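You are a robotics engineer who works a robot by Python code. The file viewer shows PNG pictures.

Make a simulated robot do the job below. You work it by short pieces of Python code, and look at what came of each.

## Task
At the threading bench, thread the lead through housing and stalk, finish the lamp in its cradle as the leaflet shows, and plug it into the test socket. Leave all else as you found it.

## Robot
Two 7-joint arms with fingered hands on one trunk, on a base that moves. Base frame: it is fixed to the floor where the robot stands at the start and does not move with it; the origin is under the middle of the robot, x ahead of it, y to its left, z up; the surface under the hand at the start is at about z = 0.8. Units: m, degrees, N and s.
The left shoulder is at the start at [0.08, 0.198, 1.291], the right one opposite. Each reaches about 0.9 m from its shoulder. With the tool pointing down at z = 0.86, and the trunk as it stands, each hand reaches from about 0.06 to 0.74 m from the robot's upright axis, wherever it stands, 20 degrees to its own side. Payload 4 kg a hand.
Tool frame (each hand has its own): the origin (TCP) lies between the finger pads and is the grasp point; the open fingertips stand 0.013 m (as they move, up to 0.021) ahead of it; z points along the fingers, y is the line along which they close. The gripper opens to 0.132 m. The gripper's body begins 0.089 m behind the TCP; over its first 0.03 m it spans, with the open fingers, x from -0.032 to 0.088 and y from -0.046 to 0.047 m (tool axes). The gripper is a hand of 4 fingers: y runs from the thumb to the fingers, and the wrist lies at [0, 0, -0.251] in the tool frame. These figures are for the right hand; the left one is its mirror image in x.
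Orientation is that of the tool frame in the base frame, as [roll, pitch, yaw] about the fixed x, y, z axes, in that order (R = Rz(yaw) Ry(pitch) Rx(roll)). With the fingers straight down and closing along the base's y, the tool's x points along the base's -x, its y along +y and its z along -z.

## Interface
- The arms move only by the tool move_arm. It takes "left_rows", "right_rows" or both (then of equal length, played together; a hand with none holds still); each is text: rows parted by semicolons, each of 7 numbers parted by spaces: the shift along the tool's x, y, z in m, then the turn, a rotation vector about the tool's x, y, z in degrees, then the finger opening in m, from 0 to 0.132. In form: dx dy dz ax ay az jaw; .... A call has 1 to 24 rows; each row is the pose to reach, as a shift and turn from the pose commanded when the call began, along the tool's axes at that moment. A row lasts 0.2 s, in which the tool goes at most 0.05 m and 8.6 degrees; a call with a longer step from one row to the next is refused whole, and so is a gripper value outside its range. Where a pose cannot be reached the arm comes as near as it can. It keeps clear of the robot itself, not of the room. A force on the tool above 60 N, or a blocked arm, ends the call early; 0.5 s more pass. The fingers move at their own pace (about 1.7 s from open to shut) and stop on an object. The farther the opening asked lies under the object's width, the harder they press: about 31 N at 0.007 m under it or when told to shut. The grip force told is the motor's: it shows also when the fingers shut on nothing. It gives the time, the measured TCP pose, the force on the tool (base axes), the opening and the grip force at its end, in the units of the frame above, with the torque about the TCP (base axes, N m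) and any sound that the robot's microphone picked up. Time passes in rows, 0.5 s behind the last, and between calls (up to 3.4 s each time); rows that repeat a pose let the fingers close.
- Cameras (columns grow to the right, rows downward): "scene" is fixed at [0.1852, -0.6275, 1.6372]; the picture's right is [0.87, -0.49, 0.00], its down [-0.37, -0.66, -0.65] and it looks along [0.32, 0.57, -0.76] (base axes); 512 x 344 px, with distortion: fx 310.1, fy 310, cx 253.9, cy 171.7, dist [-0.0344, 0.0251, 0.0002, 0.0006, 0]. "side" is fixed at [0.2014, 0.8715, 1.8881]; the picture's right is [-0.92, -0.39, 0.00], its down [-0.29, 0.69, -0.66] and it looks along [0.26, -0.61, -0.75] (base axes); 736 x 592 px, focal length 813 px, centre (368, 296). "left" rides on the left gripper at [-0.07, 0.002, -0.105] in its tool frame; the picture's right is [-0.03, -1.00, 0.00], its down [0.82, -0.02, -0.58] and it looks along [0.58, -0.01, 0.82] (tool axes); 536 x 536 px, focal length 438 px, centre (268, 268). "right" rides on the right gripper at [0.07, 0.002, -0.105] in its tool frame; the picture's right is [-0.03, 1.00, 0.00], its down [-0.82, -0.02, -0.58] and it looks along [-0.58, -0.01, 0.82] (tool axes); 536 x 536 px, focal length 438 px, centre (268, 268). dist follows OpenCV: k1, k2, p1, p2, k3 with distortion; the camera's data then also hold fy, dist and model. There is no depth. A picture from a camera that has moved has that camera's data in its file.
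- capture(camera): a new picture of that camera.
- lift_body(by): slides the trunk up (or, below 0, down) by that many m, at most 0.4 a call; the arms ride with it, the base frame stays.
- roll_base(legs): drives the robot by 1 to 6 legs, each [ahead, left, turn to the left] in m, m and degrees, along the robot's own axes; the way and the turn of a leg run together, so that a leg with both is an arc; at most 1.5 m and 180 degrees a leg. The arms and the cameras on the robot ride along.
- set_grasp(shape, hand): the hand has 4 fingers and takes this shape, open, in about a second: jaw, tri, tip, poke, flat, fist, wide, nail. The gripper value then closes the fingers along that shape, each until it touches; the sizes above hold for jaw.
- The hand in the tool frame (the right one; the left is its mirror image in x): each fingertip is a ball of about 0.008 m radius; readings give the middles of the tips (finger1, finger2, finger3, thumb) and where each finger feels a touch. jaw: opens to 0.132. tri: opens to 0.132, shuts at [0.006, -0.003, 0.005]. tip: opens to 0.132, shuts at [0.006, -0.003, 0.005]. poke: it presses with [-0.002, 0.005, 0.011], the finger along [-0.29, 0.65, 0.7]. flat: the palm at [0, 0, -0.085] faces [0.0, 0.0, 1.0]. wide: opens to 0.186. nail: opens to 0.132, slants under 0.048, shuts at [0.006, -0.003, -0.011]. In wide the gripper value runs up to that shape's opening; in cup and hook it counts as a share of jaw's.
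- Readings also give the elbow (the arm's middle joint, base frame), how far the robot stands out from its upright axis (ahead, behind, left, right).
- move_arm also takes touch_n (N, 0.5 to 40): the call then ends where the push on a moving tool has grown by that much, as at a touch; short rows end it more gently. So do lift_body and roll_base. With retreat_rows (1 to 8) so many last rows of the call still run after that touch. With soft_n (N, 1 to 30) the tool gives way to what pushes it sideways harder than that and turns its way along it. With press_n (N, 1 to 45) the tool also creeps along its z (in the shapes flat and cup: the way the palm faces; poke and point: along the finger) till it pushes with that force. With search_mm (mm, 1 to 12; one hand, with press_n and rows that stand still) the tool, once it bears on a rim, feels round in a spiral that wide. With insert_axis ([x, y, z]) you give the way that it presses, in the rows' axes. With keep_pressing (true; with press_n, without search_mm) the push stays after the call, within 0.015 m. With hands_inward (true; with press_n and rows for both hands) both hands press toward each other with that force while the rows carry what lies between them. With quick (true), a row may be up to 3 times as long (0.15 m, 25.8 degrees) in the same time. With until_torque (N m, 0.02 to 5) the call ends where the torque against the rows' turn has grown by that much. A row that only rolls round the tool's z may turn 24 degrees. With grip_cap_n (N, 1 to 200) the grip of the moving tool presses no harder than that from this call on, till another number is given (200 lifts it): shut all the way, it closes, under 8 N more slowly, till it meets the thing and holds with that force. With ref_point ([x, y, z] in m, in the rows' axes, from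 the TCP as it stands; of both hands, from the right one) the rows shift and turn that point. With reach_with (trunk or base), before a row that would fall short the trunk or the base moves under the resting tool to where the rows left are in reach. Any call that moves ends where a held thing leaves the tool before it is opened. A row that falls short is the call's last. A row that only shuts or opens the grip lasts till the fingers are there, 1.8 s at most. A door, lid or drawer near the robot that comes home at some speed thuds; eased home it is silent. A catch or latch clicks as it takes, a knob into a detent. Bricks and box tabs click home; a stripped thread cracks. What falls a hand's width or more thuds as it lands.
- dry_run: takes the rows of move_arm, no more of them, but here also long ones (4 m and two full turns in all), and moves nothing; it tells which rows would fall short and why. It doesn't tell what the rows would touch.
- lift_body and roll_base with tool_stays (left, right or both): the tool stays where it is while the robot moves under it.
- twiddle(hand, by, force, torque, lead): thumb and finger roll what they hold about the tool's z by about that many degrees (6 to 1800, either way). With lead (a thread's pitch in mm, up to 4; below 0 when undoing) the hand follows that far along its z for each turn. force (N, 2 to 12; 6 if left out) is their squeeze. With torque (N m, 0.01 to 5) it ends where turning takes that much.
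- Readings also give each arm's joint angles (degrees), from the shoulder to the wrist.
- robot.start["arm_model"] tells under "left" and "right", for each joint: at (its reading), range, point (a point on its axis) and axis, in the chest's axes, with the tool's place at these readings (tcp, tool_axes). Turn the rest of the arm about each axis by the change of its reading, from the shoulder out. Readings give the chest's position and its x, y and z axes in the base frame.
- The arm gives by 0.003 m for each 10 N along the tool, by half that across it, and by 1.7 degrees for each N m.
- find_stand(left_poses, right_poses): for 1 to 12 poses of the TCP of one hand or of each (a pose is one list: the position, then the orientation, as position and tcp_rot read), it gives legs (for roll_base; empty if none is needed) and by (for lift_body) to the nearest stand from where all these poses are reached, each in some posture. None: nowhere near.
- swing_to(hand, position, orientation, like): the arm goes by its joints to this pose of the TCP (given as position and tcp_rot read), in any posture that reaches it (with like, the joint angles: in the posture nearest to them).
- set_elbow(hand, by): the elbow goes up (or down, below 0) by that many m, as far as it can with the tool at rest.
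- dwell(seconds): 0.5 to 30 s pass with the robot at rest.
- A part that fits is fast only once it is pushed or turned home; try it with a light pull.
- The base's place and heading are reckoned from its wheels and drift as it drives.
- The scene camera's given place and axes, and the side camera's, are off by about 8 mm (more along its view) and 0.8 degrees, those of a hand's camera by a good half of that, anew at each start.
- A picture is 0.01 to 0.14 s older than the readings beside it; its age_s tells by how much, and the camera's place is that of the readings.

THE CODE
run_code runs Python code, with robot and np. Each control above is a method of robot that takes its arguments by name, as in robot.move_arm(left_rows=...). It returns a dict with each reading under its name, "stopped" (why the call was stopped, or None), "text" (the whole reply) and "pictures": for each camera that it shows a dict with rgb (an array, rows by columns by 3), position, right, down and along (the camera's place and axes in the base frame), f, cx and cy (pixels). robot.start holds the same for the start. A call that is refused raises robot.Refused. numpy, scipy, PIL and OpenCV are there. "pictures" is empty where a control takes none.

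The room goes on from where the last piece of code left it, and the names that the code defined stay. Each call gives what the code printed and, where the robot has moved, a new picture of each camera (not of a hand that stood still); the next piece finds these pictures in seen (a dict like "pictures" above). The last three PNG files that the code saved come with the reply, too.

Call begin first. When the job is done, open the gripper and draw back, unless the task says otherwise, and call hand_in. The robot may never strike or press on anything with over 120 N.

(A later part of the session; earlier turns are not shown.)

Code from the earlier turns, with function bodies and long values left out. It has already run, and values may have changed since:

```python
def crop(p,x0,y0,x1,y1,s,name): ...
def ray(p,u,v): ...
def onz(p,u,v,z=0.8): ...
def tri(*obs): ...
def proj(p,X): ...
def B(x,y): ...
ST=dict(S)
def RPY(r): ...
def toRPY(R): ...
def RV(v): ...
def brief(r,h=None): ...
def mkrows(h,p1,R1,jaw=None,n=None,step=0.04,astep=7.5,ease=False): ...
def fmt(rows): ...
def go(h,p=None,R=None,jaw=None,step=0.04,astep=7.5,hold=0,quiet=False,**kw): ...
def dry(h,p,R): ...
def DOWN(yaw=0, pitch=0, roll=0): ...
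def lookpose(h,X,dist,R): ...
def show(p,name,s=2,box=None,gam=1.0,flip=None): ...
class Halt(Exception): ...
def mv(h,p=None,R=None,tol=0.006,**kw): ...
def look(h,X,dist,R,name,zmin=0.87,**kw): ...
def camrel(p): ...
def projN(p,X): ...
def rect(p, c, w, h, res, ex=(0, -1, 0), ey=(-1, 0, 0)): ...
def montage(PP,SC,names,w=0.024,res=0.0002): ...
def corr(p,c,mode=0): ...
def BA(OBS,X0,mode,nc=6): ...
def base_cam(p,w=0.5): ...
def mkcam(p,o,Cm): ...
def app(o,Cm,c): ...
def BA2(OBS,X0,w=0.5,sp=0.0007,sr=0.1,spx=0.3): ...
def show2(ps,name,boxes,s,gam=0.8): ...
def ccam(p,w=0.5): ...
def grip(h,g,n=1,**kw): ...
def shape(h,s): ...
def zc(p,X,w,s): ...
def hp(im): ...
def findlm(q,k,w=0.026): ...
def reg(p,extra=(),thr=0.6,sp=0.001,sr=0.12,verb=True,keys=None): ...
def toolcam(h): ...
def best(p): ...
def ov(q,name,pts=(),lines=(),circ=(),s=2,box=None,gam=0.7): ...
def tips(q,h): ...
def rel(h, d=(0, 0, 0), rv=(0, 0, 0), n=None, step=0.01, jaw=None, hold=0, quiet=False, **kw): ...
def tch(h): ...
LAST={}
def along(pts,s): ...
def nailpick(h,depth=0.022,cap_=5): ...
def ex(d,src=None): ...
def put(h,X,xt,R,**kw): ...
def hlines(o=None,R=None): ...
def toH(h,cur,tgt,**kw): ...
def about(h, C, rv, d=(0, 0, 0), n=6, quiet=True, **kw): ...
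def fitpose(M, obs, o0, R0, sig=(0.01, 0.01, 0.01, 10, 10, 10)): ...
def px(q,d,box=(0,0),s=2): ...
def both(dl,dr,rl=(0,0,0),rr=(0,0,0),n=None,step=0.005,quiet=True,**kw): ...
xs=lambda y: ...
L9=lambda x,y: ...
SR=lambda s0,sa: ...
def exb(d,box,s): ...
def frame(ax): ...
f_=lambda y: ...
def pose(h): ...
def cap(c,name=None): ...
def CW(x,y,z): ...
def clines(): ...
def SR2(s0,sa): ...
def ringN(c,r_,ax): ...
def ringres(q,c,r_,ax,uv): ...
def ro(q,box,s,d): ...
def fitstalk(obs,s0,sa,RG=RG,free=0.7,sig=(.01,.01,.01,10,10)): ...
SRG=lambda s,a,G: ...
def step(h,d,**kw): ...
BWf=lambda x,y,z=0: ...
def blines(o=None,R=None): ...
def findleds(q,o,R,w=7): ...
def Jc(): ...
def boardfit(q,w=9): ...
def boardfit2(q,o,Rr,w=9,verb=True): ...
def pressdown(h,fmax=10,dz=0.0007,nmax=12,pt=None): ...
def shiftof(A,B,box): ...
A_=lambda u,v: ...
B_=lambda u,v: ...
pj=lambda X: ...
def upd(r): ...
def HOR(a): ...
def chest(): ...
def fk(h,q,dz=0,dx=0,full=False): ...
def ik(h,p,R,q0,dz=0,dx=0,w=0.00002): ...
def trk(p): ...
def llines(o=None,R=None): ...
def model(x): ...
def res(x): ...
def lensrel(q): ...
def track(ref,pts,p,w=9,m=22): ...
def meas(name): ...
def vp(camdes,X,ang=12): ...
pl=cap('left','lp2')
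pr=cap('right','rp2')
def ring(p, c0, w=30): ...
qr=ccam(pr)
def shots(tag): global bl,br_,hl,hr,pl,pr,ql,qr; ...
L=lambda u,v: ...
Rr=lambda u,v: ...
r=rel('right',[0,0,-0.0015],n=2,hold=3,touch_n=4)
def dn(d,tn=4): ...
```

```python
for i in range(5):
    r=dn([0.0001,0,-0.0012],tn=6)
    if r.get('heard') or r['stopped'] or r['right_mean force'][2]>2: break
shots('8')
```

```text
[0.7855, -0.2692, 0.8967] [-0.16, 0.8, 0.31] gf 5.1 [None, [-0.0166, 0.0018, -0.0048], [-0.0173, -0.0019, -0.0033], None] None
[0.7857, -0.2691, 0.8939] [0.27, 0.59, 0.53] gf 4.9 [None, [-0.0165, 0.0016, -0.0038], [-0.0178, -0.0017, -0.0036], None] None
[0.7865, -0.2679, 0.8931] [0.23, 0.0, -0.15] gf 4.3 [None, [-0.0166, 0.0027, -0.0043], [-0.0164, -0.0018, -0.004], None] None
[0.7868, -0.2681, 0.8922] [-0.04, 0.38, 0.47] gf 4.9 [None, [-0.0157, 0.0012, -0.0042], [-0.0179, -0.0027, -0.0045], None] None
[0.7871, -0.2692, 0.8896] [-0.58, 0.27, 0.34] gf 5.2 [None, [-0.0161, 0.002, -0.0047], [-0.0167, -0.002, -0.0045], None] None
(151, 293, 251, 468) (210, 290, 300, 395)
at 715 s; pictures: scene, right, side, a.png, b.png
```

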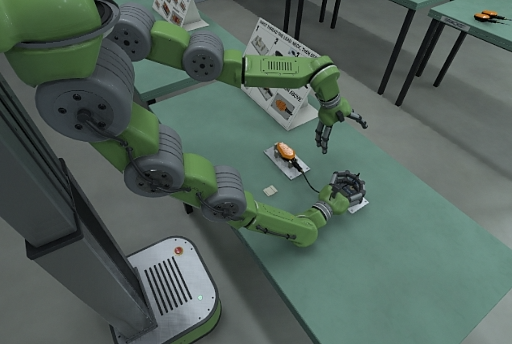

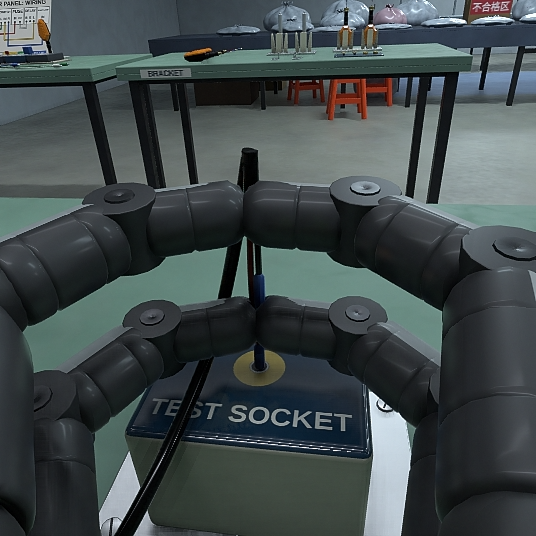

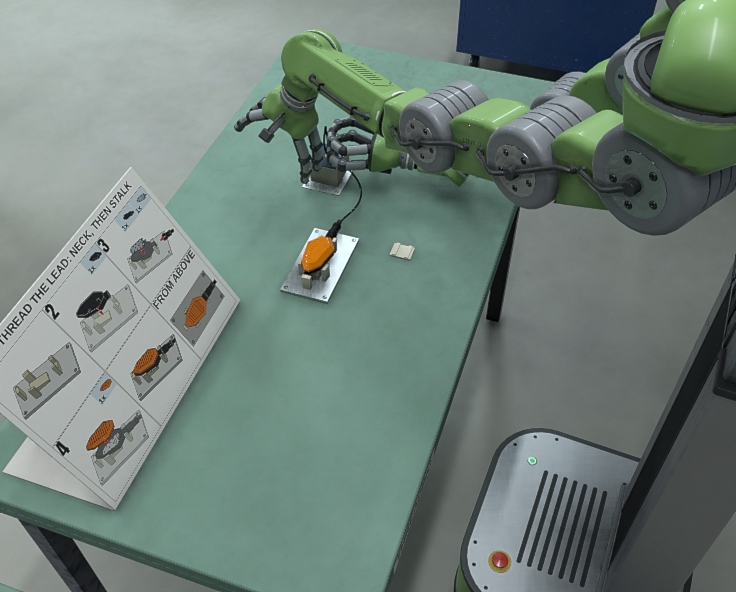

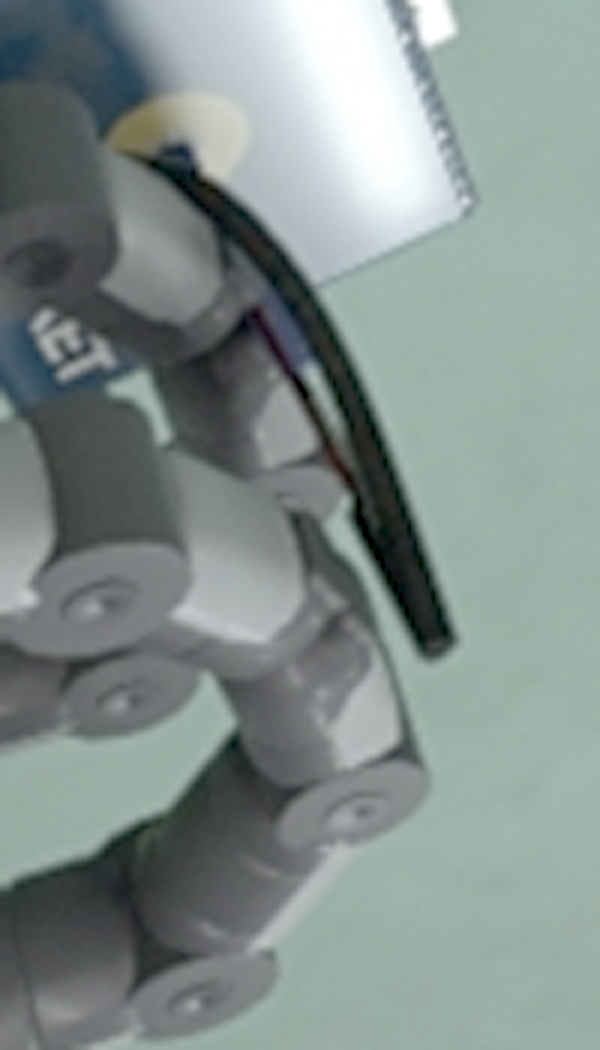

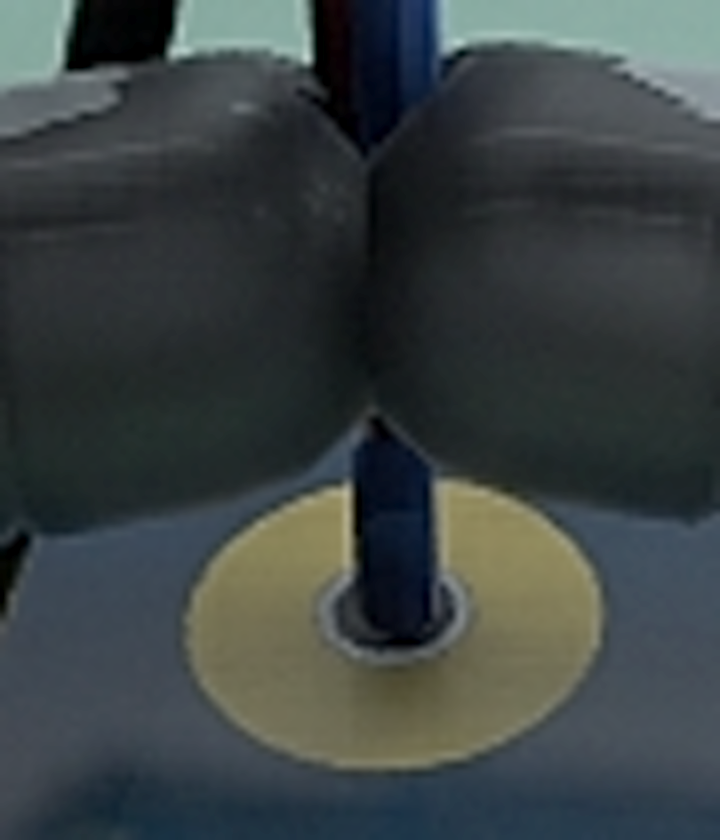

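```python
show(pr,'b.png',5,box=(200,135,310,400),gam=0.6)
H=tri(L(172,151),Rr(394,615)); top=tri(L(437,650),(qr,250.2,150.5))
print(H,top,(top[0]-H[0])*1000); brief(LAST,'right')
```

```text
(array([ 0.7834, -0.2699,  0.8499]), [0.14, 0.14]) (array([ 0.7879, -0.2703,  0.9194]), [0.36, 0.36]) [ 4.5297 -0.4329 69.4885]
right p [0.7871, -0.2692, 0.8896] r [-12.4, -85.0, -155.6] F [-0.7, 0.3, 0.1] T [0.03, 0.01, -0.03] gap 0.0004 gf 5.2 j [19.0, 18.7, 11.2, 20.7, 157.0, -61.7, -42.8]
  t 715.4 stopped None {'left_mean force': [-0.34, -0.12, 0.05], 'right_mean force': [-0.58, 0.27, 0.34], 'right_touch': [None, [-0.0161, 0.002, -0.0047], [-0.0167, -0.002, -0.0045], None], "right joints allow a turn about the tool's z of": [210.0, -130.0], 'stops so far': 2}
at 715 s; pictures: b.png
```

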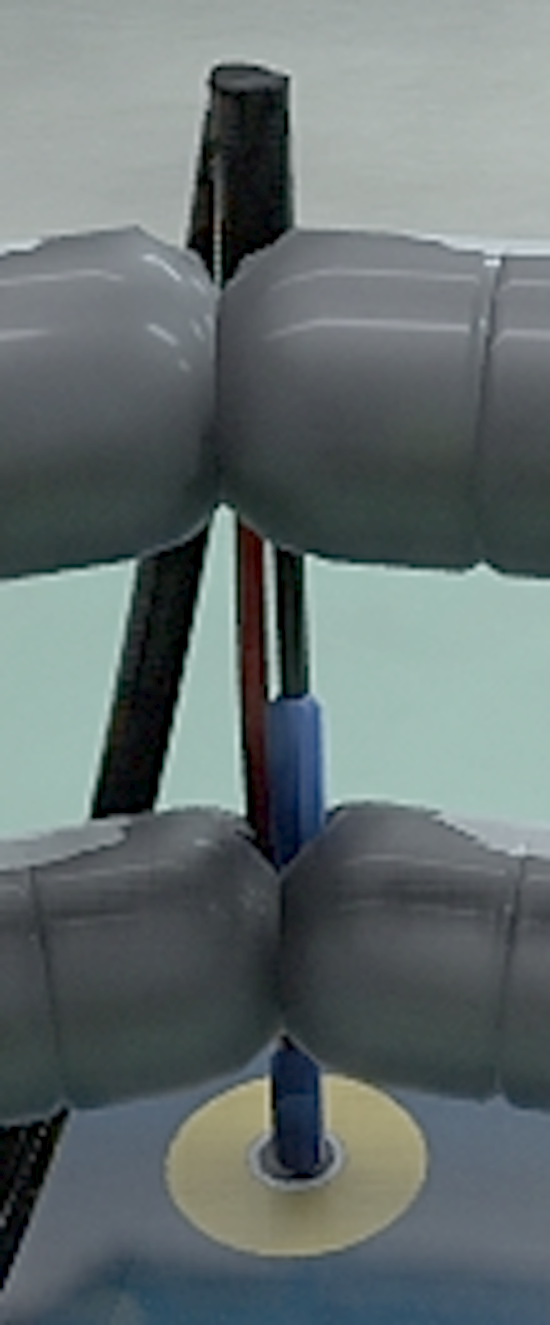

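```python
dn([-0.0011,0.0002,0])
for i in range(3):
    r=dn([0,0,-0.001],tn=6)
    if r.get('heard') or r['stopped'] or r['right_mean force'][2]>2: break
shots('9'); show(pr,'b.png',5,box=(200,135,310,400),gam=0.6)
```

```text
[0.7859, -0.2682, 0.8906] [0.62, 0.1, 0.0] gf 4.8 [None, [-0.0173, 0.0022, -0.0029], [-0.0174, -0.0021, -0.0045], None] None
[0.7854, -0.2684, 0.8894] [0.27, -0.07, 0.84] gf 5.0 [None, [-0.0186, 0.0016, -0.0029], [-0.0167, -0.0021, -0.0038], None] None
[0.7854, -0.2684, 0.8889] [0.56, 0.1, 1.1] gf 4.9 [None, [-0.0181, 0.0019, -0.0034], [-0.0166, -0.0024, -0.0045], None] None
[0.7845, -0.2695, 0.8879] [0.46, -0.14, 1.3] gf 5.6 [None, [-0.018, 0.0022, -0.0028], [-0.0174, -0.0015, -0.0045], None] None
(151, 293, 251, 468) (212, 280, 302, 385)
at 720 s; pictures: scene, side, a.png, b.png
```

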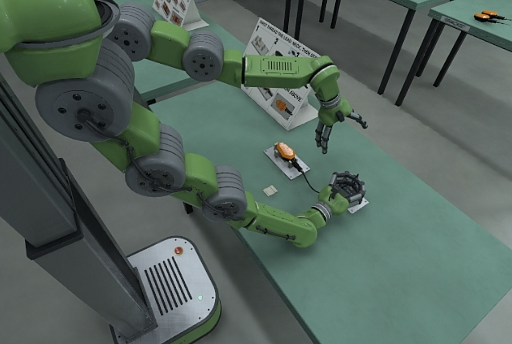

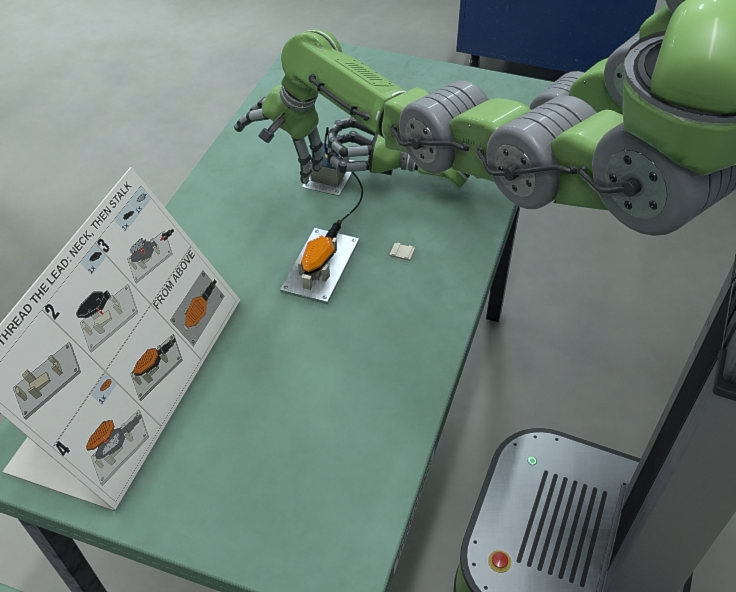

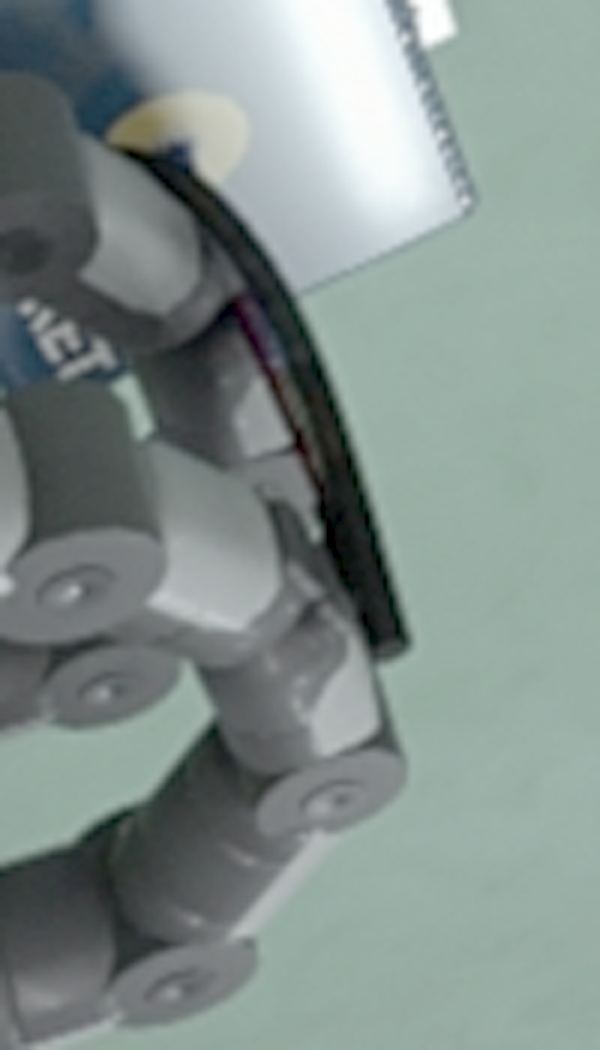

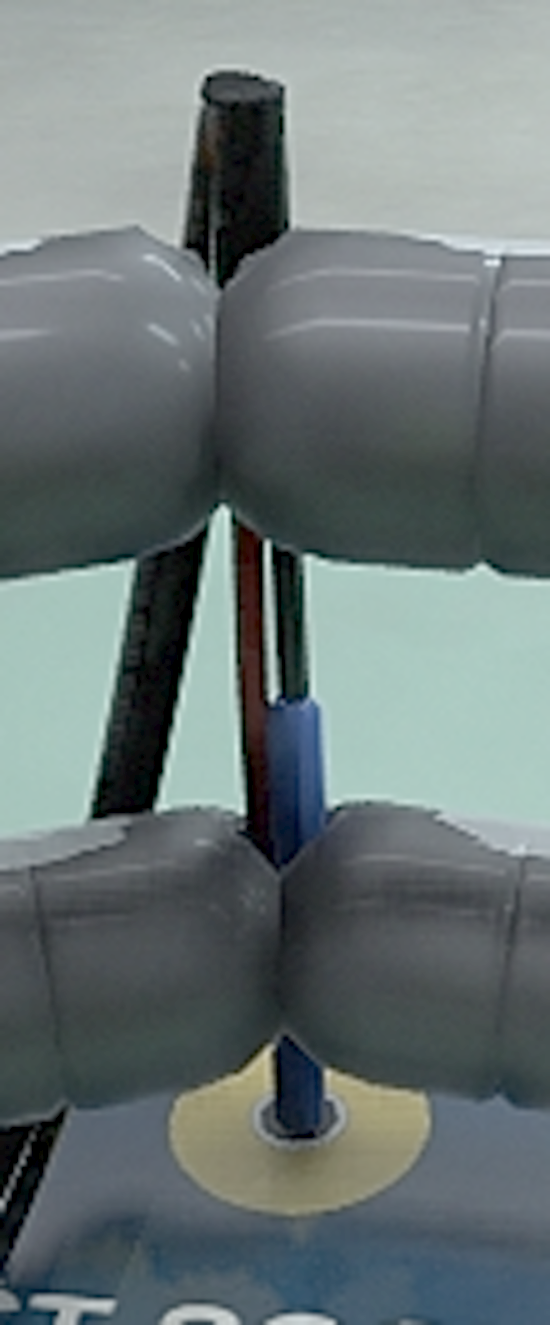

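```python
top=tri(L(393,652),(qr,248.8,152.7)); print((top[0]-H[0])*1000)
for i in range(3):
    r=dn([0.0001,0,-0.0008],tn=6)
    if r.get('heard') or r['stopped'] or r['right_mean force'][2]>3.5: break
shots('10'); show(pr,'b.png',5,box=(200,135,310,400),gam=0.6)
```

```text
[ 0.5892 -0.3489 67.4636]
[0.7844, -0.2695, 0.8875] [0.67, -0.1, 1.95] gf 5.5 [None, [-0.0184, 0.0021, -0.0029], [-0.0176, -0.0014, -0.0045], None] None
[0.786, -0.2681, 0.8864] [-0.02, 0.03, 2.87] gf 4.8 [None, [-0.0181, 0.0015, -0.0043], [-0.017, -0.0026, -0.0034], None] None
[0.7861, -0.2695, 0.8842] [-0.54, -0.27, 1.72] gf 5.0 [None, [-0.0179, 0.0023, -0.0035], [-0.0169, -0.0007, -0.0032], None] None
(151, 293, 251, 468) (211, 275, 301, 380)
at 724 s; pictures: scene, right, side, a.png, b.png
```

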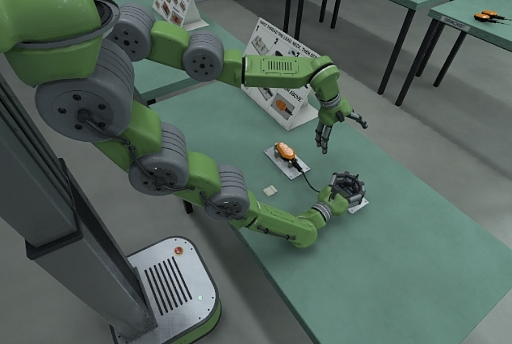

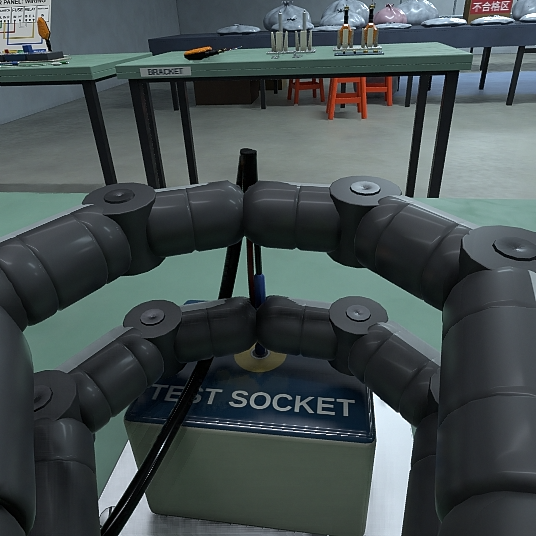

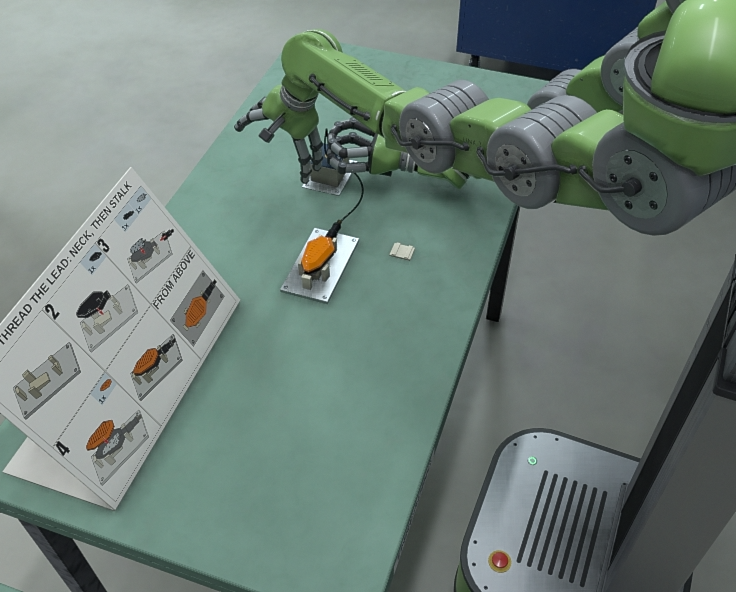

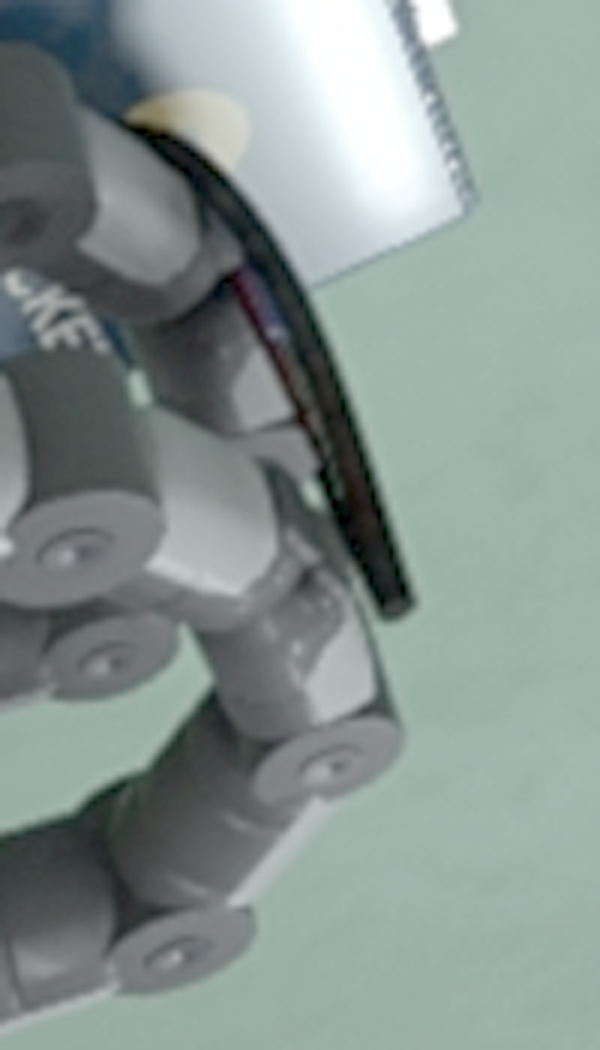

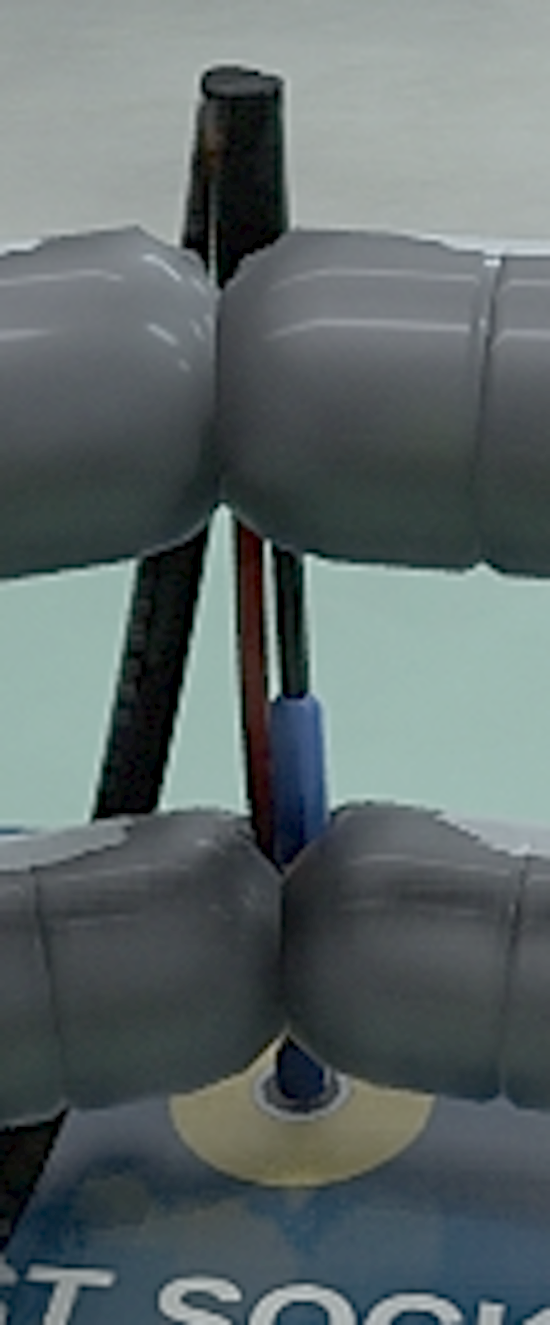

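```python
top=tri(L(398,608),(qr,248.5,151.7)); print((top[0]-H[0])*1000, top)
t,R=best(qr); print(t,R); 
hr=(200+301/5,135+1093/5); print('hole seen',onz(qr,*hr,z=H[0][2]), H[0])
brief(LAST,'right'); print(LAST['text'])
show(pr,'a.png',3,box=(60,280,460,536),gam=0.5)
show(pl,'b.png',6,box=(80,240,260,420),gam=0.5,flip=True)
```

```text
[ 2.3657 -0.0644 63.9828] (array([ 0.7858, -0.2699,  0.9139]), [0.55, 0.55])
[ 0.7878 -0.2696  0.8839] [[-0.0799  0.2088  0.9747]
 [-0.0357 -0.9778  0.2065]
 [ 0.9962 -0.0183  0.0856]]
hole seen [ 0.7825 -0.2702  0.8499] [ 0.7834 -0.2699  0.8499]
right p [0.7861, -0.2695, 0.8842] r [-11.8, -85.0, -156.2] F [-0.5, -0.3, 2.3] T [-0.04, -0.01, 0.0] gap 0.0004 gf 5.0 j [19.0, 21.7, 7.4, 19.4, 158.5, -63.5, -43.8]
  t 723.8 stopped None {'left_mean force': [-0.5, -0.2, -0.05], 'right_mean force': [-0.54, -0.27, 1.72], 'right_touch': [None, [-0.0179, 0.0023, -0.0035], [-0.0169, -0.0007, -0.0032], None], "right joints allow a turn about the tool's z of": [210.0, -130.0], 'stops so far': 2}
clock: 723.8
left_position: [0.8165, -0.1372, 0.9604]
left_tcp_rot: [-155.0, -5.5, -100.1]
left_wrist_force: [0.0, 0.4, -0.1]
left_mean force: [-0.5, -0.2, -0.05]
left_torque: [-0.02, 0.02, -0.02]
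left_finger_gap: 0.1319
left_finger_force: 0.1
left_shape: jaw
left_fingertips: [[-0.0184, 0.0738, 0.0049], [0.0184, 0.0742, 0.0062], [0.0182, -0.0737, 0.0046], [-0.0186, -0.0732, 0.0054]]
left_joint angles: [-29.0, 61.0, -3.3, 29.8, 156.2, 72.8, 0.6]
left_elbow: [0.4464, 0.0497, 1.2398]
right_position: [0.7861, -0.2695, 0.8842]
right_tcp_rot: [-11.8, -85.0, -156.2]
right_wrist_force: [-0.5, -0.3, 2.3]
right_mean force: [-0.54, -0.27, 1.72]
right_torque: [-0.04, -0.01, 0.0]
right_finger_gap: 0.0004
right_finger_force: 5.0
right_shape: nail
right_fingertips: [[0.0182, 0.0037, -0.011], [-0.0185, 0.0071, -0.01], [-0.018, -0.0064, -0.011], [0.0195, -0.0071, -0.0109]]
right_touch: [-, [-0.0179, 0.0023, -0.0035], [-0.0169, -0.0007, -0.0032], -]
right_joint angles: [19.0, 21.7, 7.4, 19.4, 158.5, -63.5, -43.8]
right_elbow: [0.3427, -0.252, 1.0926]
right joints allow a turn about the tool's z of: [210.0, -130.0]
trunk travel left (down, up): [-0.789, 0.051]
robot x, y, heading: [0.0971, 0.0002, 0.5]
stands out: [0.804, 0.275, 0.288, 0.378]
chest position: [0.1003, -0.0021, 1.3792]
chest axes: [[1.0, 0.0062, -0.0028], [-0.0062, 1.0, 0.0014], [0.0028, -0.0014, 1.0]]
stops so far: 2
at 724 s; pictures: a.png, b.png
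```

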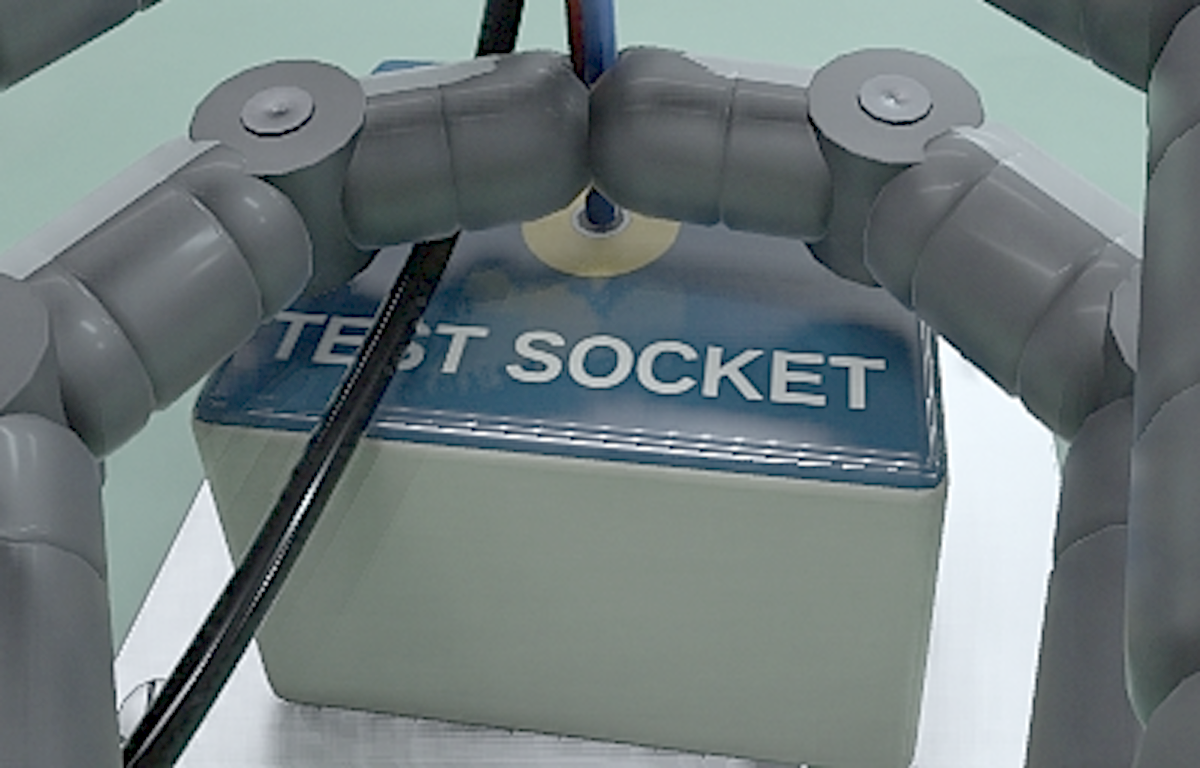

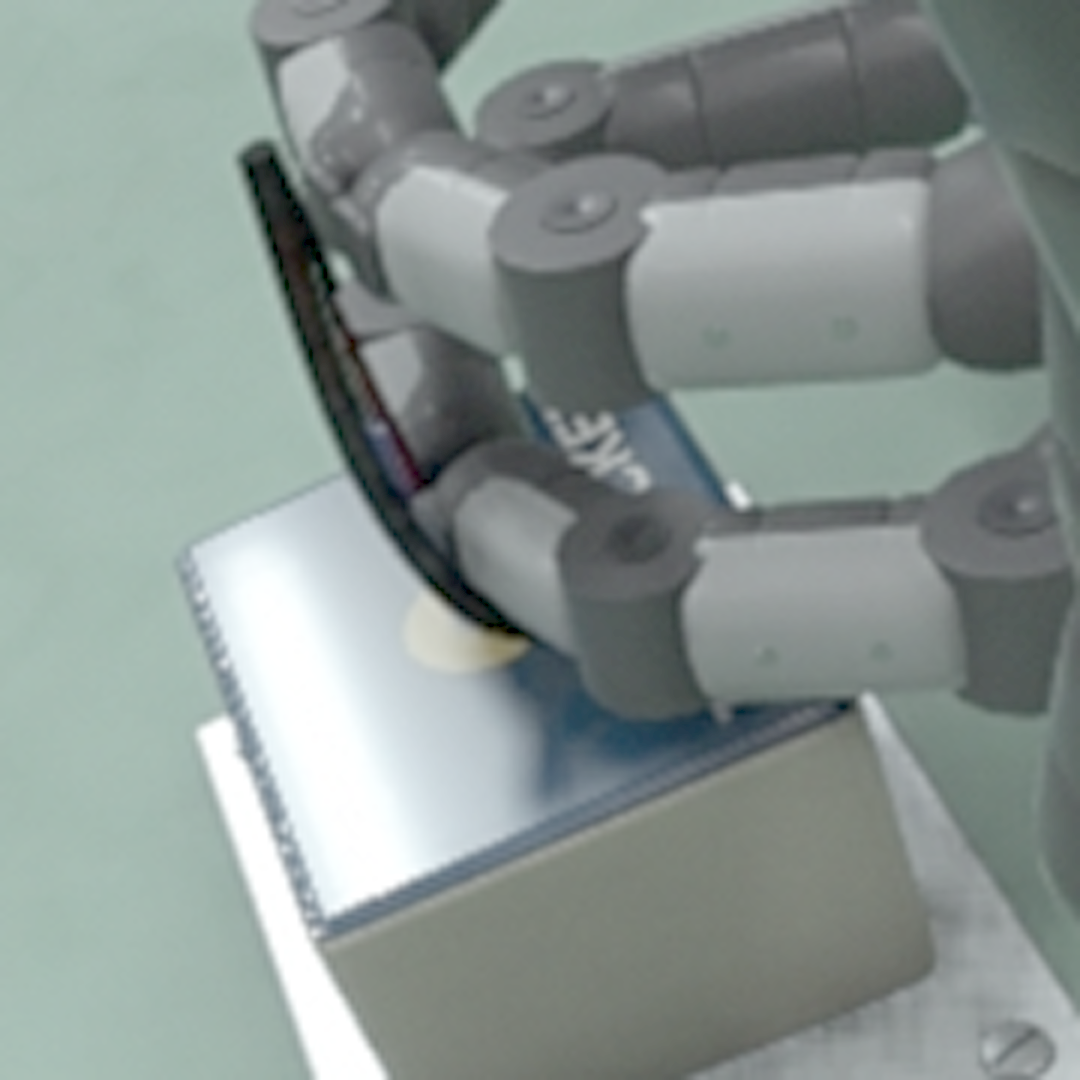

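```python
for i in range(3):
    r=dn([-0.0002,0.0001,-0.0007],tn=6); print(ST['right_torque'])
    if r.get('heard') or r['stopped'] or r['right_mean force'][2]>4.5: break
shots('11'); show(pr,'b.png',5,box=(200,135,310,400),gam=0.6)
```

```text
[0.7862, -0.2694, 0.8842] [-0.69, -0.59, 1.02] gf 5.2 [None, [-0.0174, 0.0023, -0.0039], [-0.0164, -0.0017, -0.0035], None] None
[-0.01, 0.03, 0.02]
[0.7861, -0.2696, 0.8839] [-0.63, 0.18, 2.53] gf 4.8 [None, [-0.0162, 0.0018, -0.0041], [-0.0175, -0.0015, -0.0044], None] None
[-0.01, 0.02, 0.0]
[0.7862, -0.2693, 0.8821] [-0.55, -0.03, 2.44] gf 4.8 [None, [-0.0164, 0.0015, -0.0042], [-0.0177, -0.0006, -0.0039], None] None
[-0.01, 0.04, -0.01]
(151, 293, 251, 468) (211, 272, 301, 377)
at 727 s; pictures: scene, side, a.png, b.png
```

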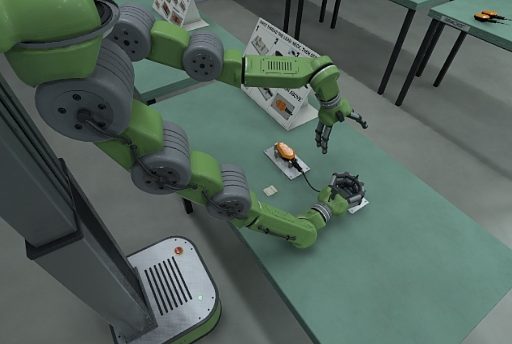

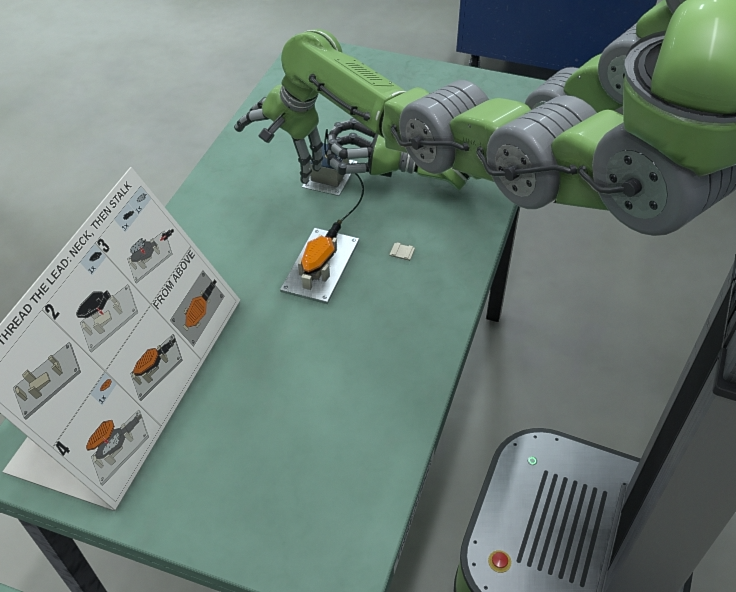

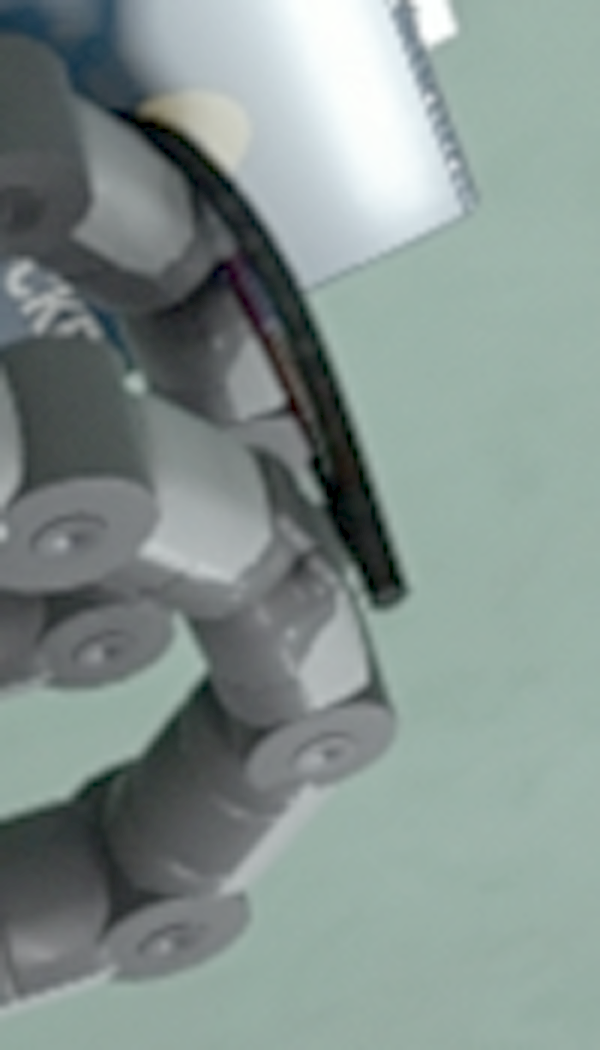

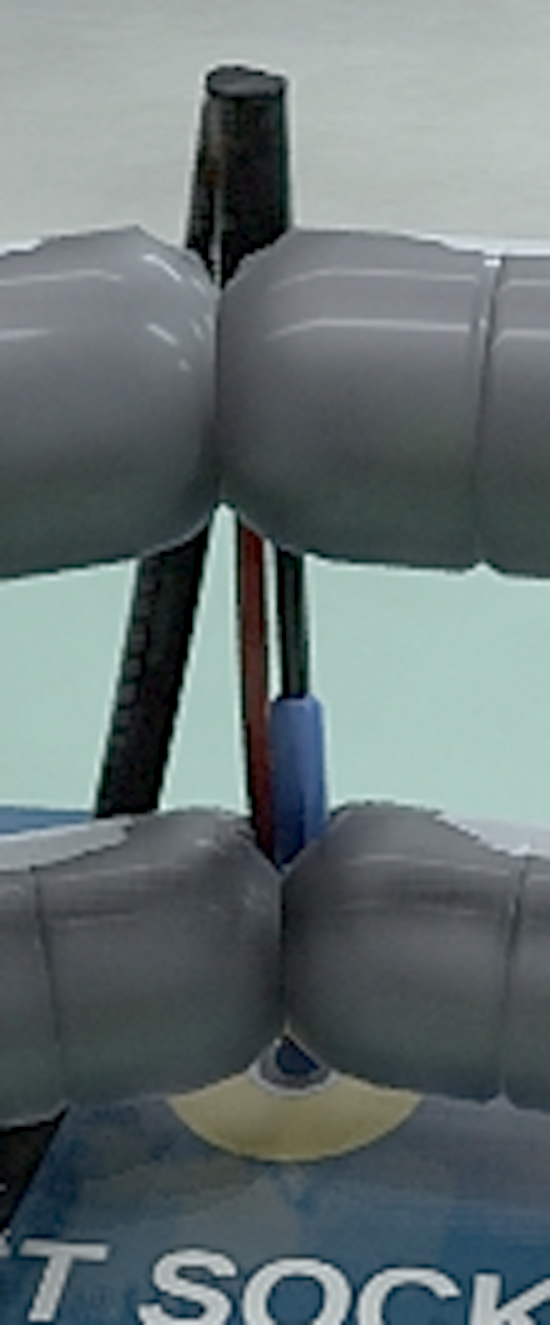

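```python
top=tri(L(391,597),(qr,249.3,151.7)); print((top[0]-H[0])*1000)
for i in range(4):
    r=dn([-0.0002,0.0001,-0.0007],tn=6); print(ST['right_torque'])
    if r.get('heard') or r['stopped'] or r['right_mean force'][2]>4.5: break
shots('12'); show(pr,'b.png',5,box=(200,135,310,400),gam=0.6)
```

```text
[ 2.2417 -0.052  62.6063]
[0.7865, -0.2693, 0.8802] [0.39, -0.04, 1.8] gf 5.2 [None, [-0.0164, 0.0019, -0.0043], [-0.0167, -0.0013, -0.0042], None] None
[0.04, -0.01, 0.0]
[0.786, -0.2692, 0.8799] [0.92, -0.36, 1.84] gf 4.7 [None, [-0.0192, 0.0016, -0.0035], [-0.0166, -0.0014, -0.0029], None] None
[0.03, -0.04, 0.03]
[0.786, -0.2692, 0.8797] [0.34, -0.03, 2.55] gf 5.0 [None, [-0.0192, 0.0021, -0.0026], [-0.0172, -0.0014, -0.0038], None] None
[-0.01, 0.03, -0.04]
[0.7845, -0.2666, 0.8811] [1.29, -0.39, 2.89] gf 4.9 [None, [-0.0198, 0.0019, -0.0026], [-0.0171, -0.0017, -0.0041], None] None
[0.0, -0.02, 0.0]
(151, 293, 251, 468) (218, 266, 308, 371)
at 732 s; pictures: scene, side, a.png, b.png
```

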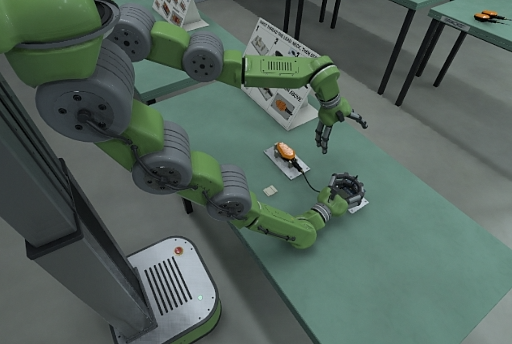

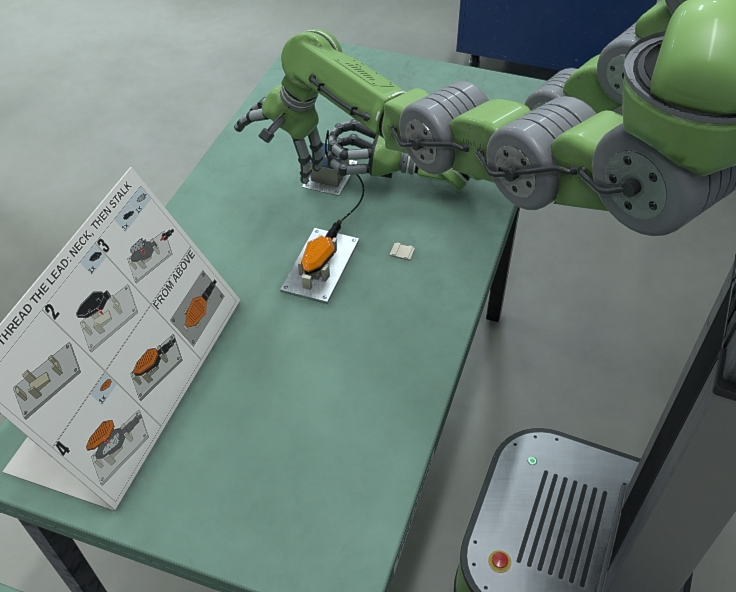

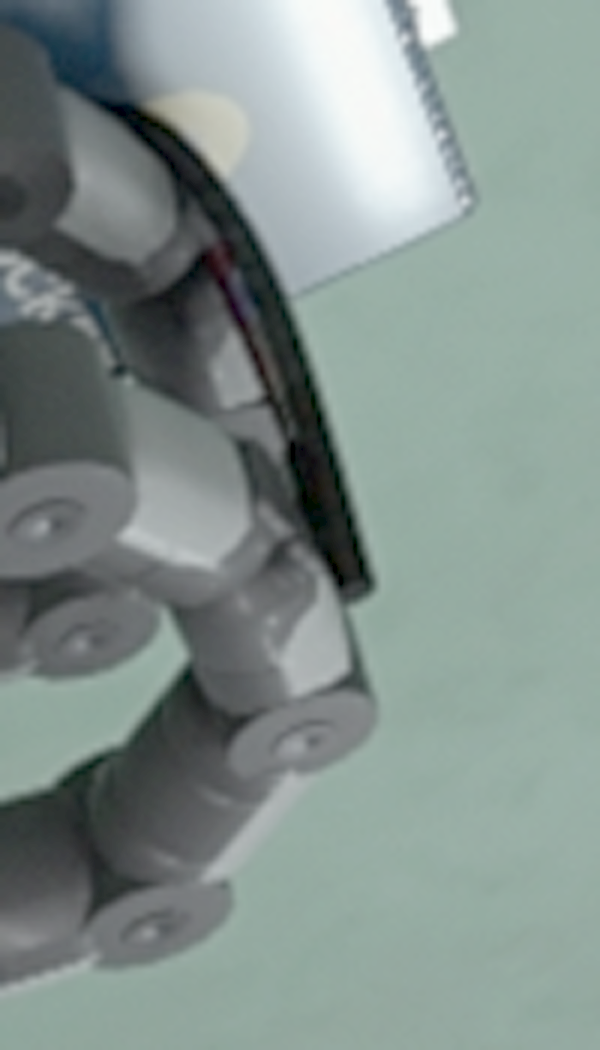

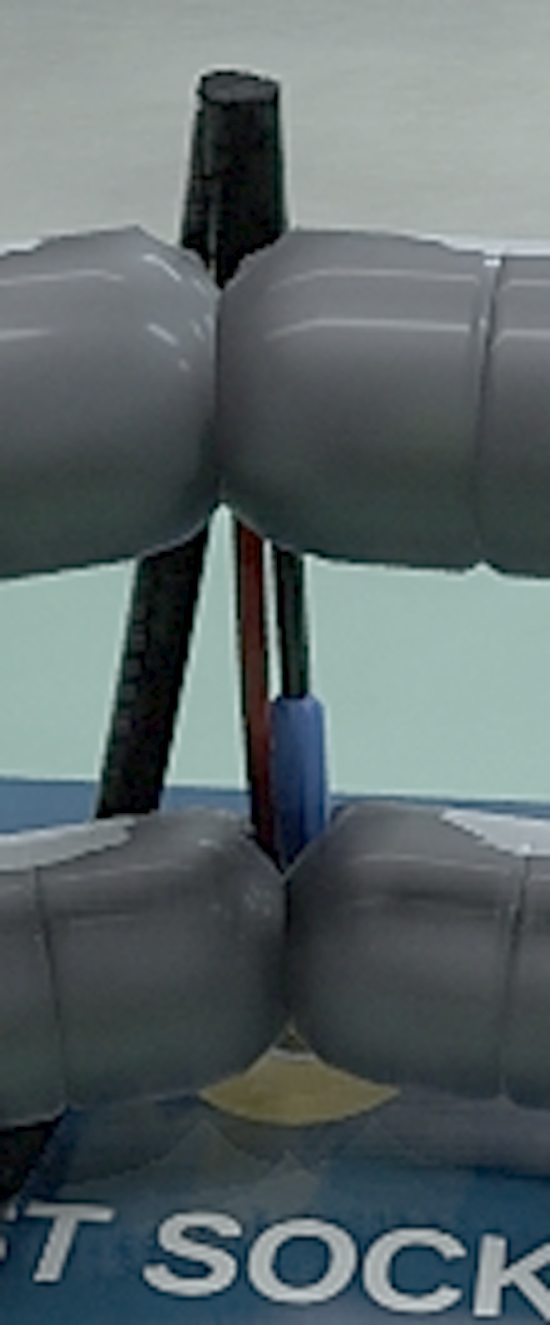

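```python
top=tri(L(355,590),(qr,248,152.5)); print((top[0]-H[0])*1000)
dn([0.0006,-0.0002,0])
for i in range(4):
    r=dn([0,0,-0.0007],tn=6); print(ST['right_torque'])
    if r.get('heard') or r['stopped'] or r['right_mean force'][2]>4.5: break
shots('13'); show(pr,'b.png',5,box=(200,135,310,400),gam=0.6)
```

```text
[-0.5776  1.8902 61.3071]
[0.7847, -0.2667, 0.8811] [0.29, -0.08, 3.14] gf 4.9 [None, [-0.0191, 0.0016, -0.0023], [-0.0161, -0.0011, -0.0038], None] None
[0.7849, -0.2668, 0.881] [-0.19, 0.05, 3.54] gf 5.0 [None, [-0.019, 0.0011, -0.0039], [-0.0174, -0.0006, -0.0039], None] None
[0.04, 0.03, -0.02]
[0.7844, -0.2687, 0.8799] [-0.99, 0.3, 4.96] gf 5.5 [None, [-0.0201, 0.0017, -0.0041], [-0.0178, -0.0004, -0.0039], None] None
[0.03, 0.04, 0.02]
(151, 293, 251, 468) (212, 262, 302, 367)
at 736 s; pictures: scene, side, a.png, b.png
```

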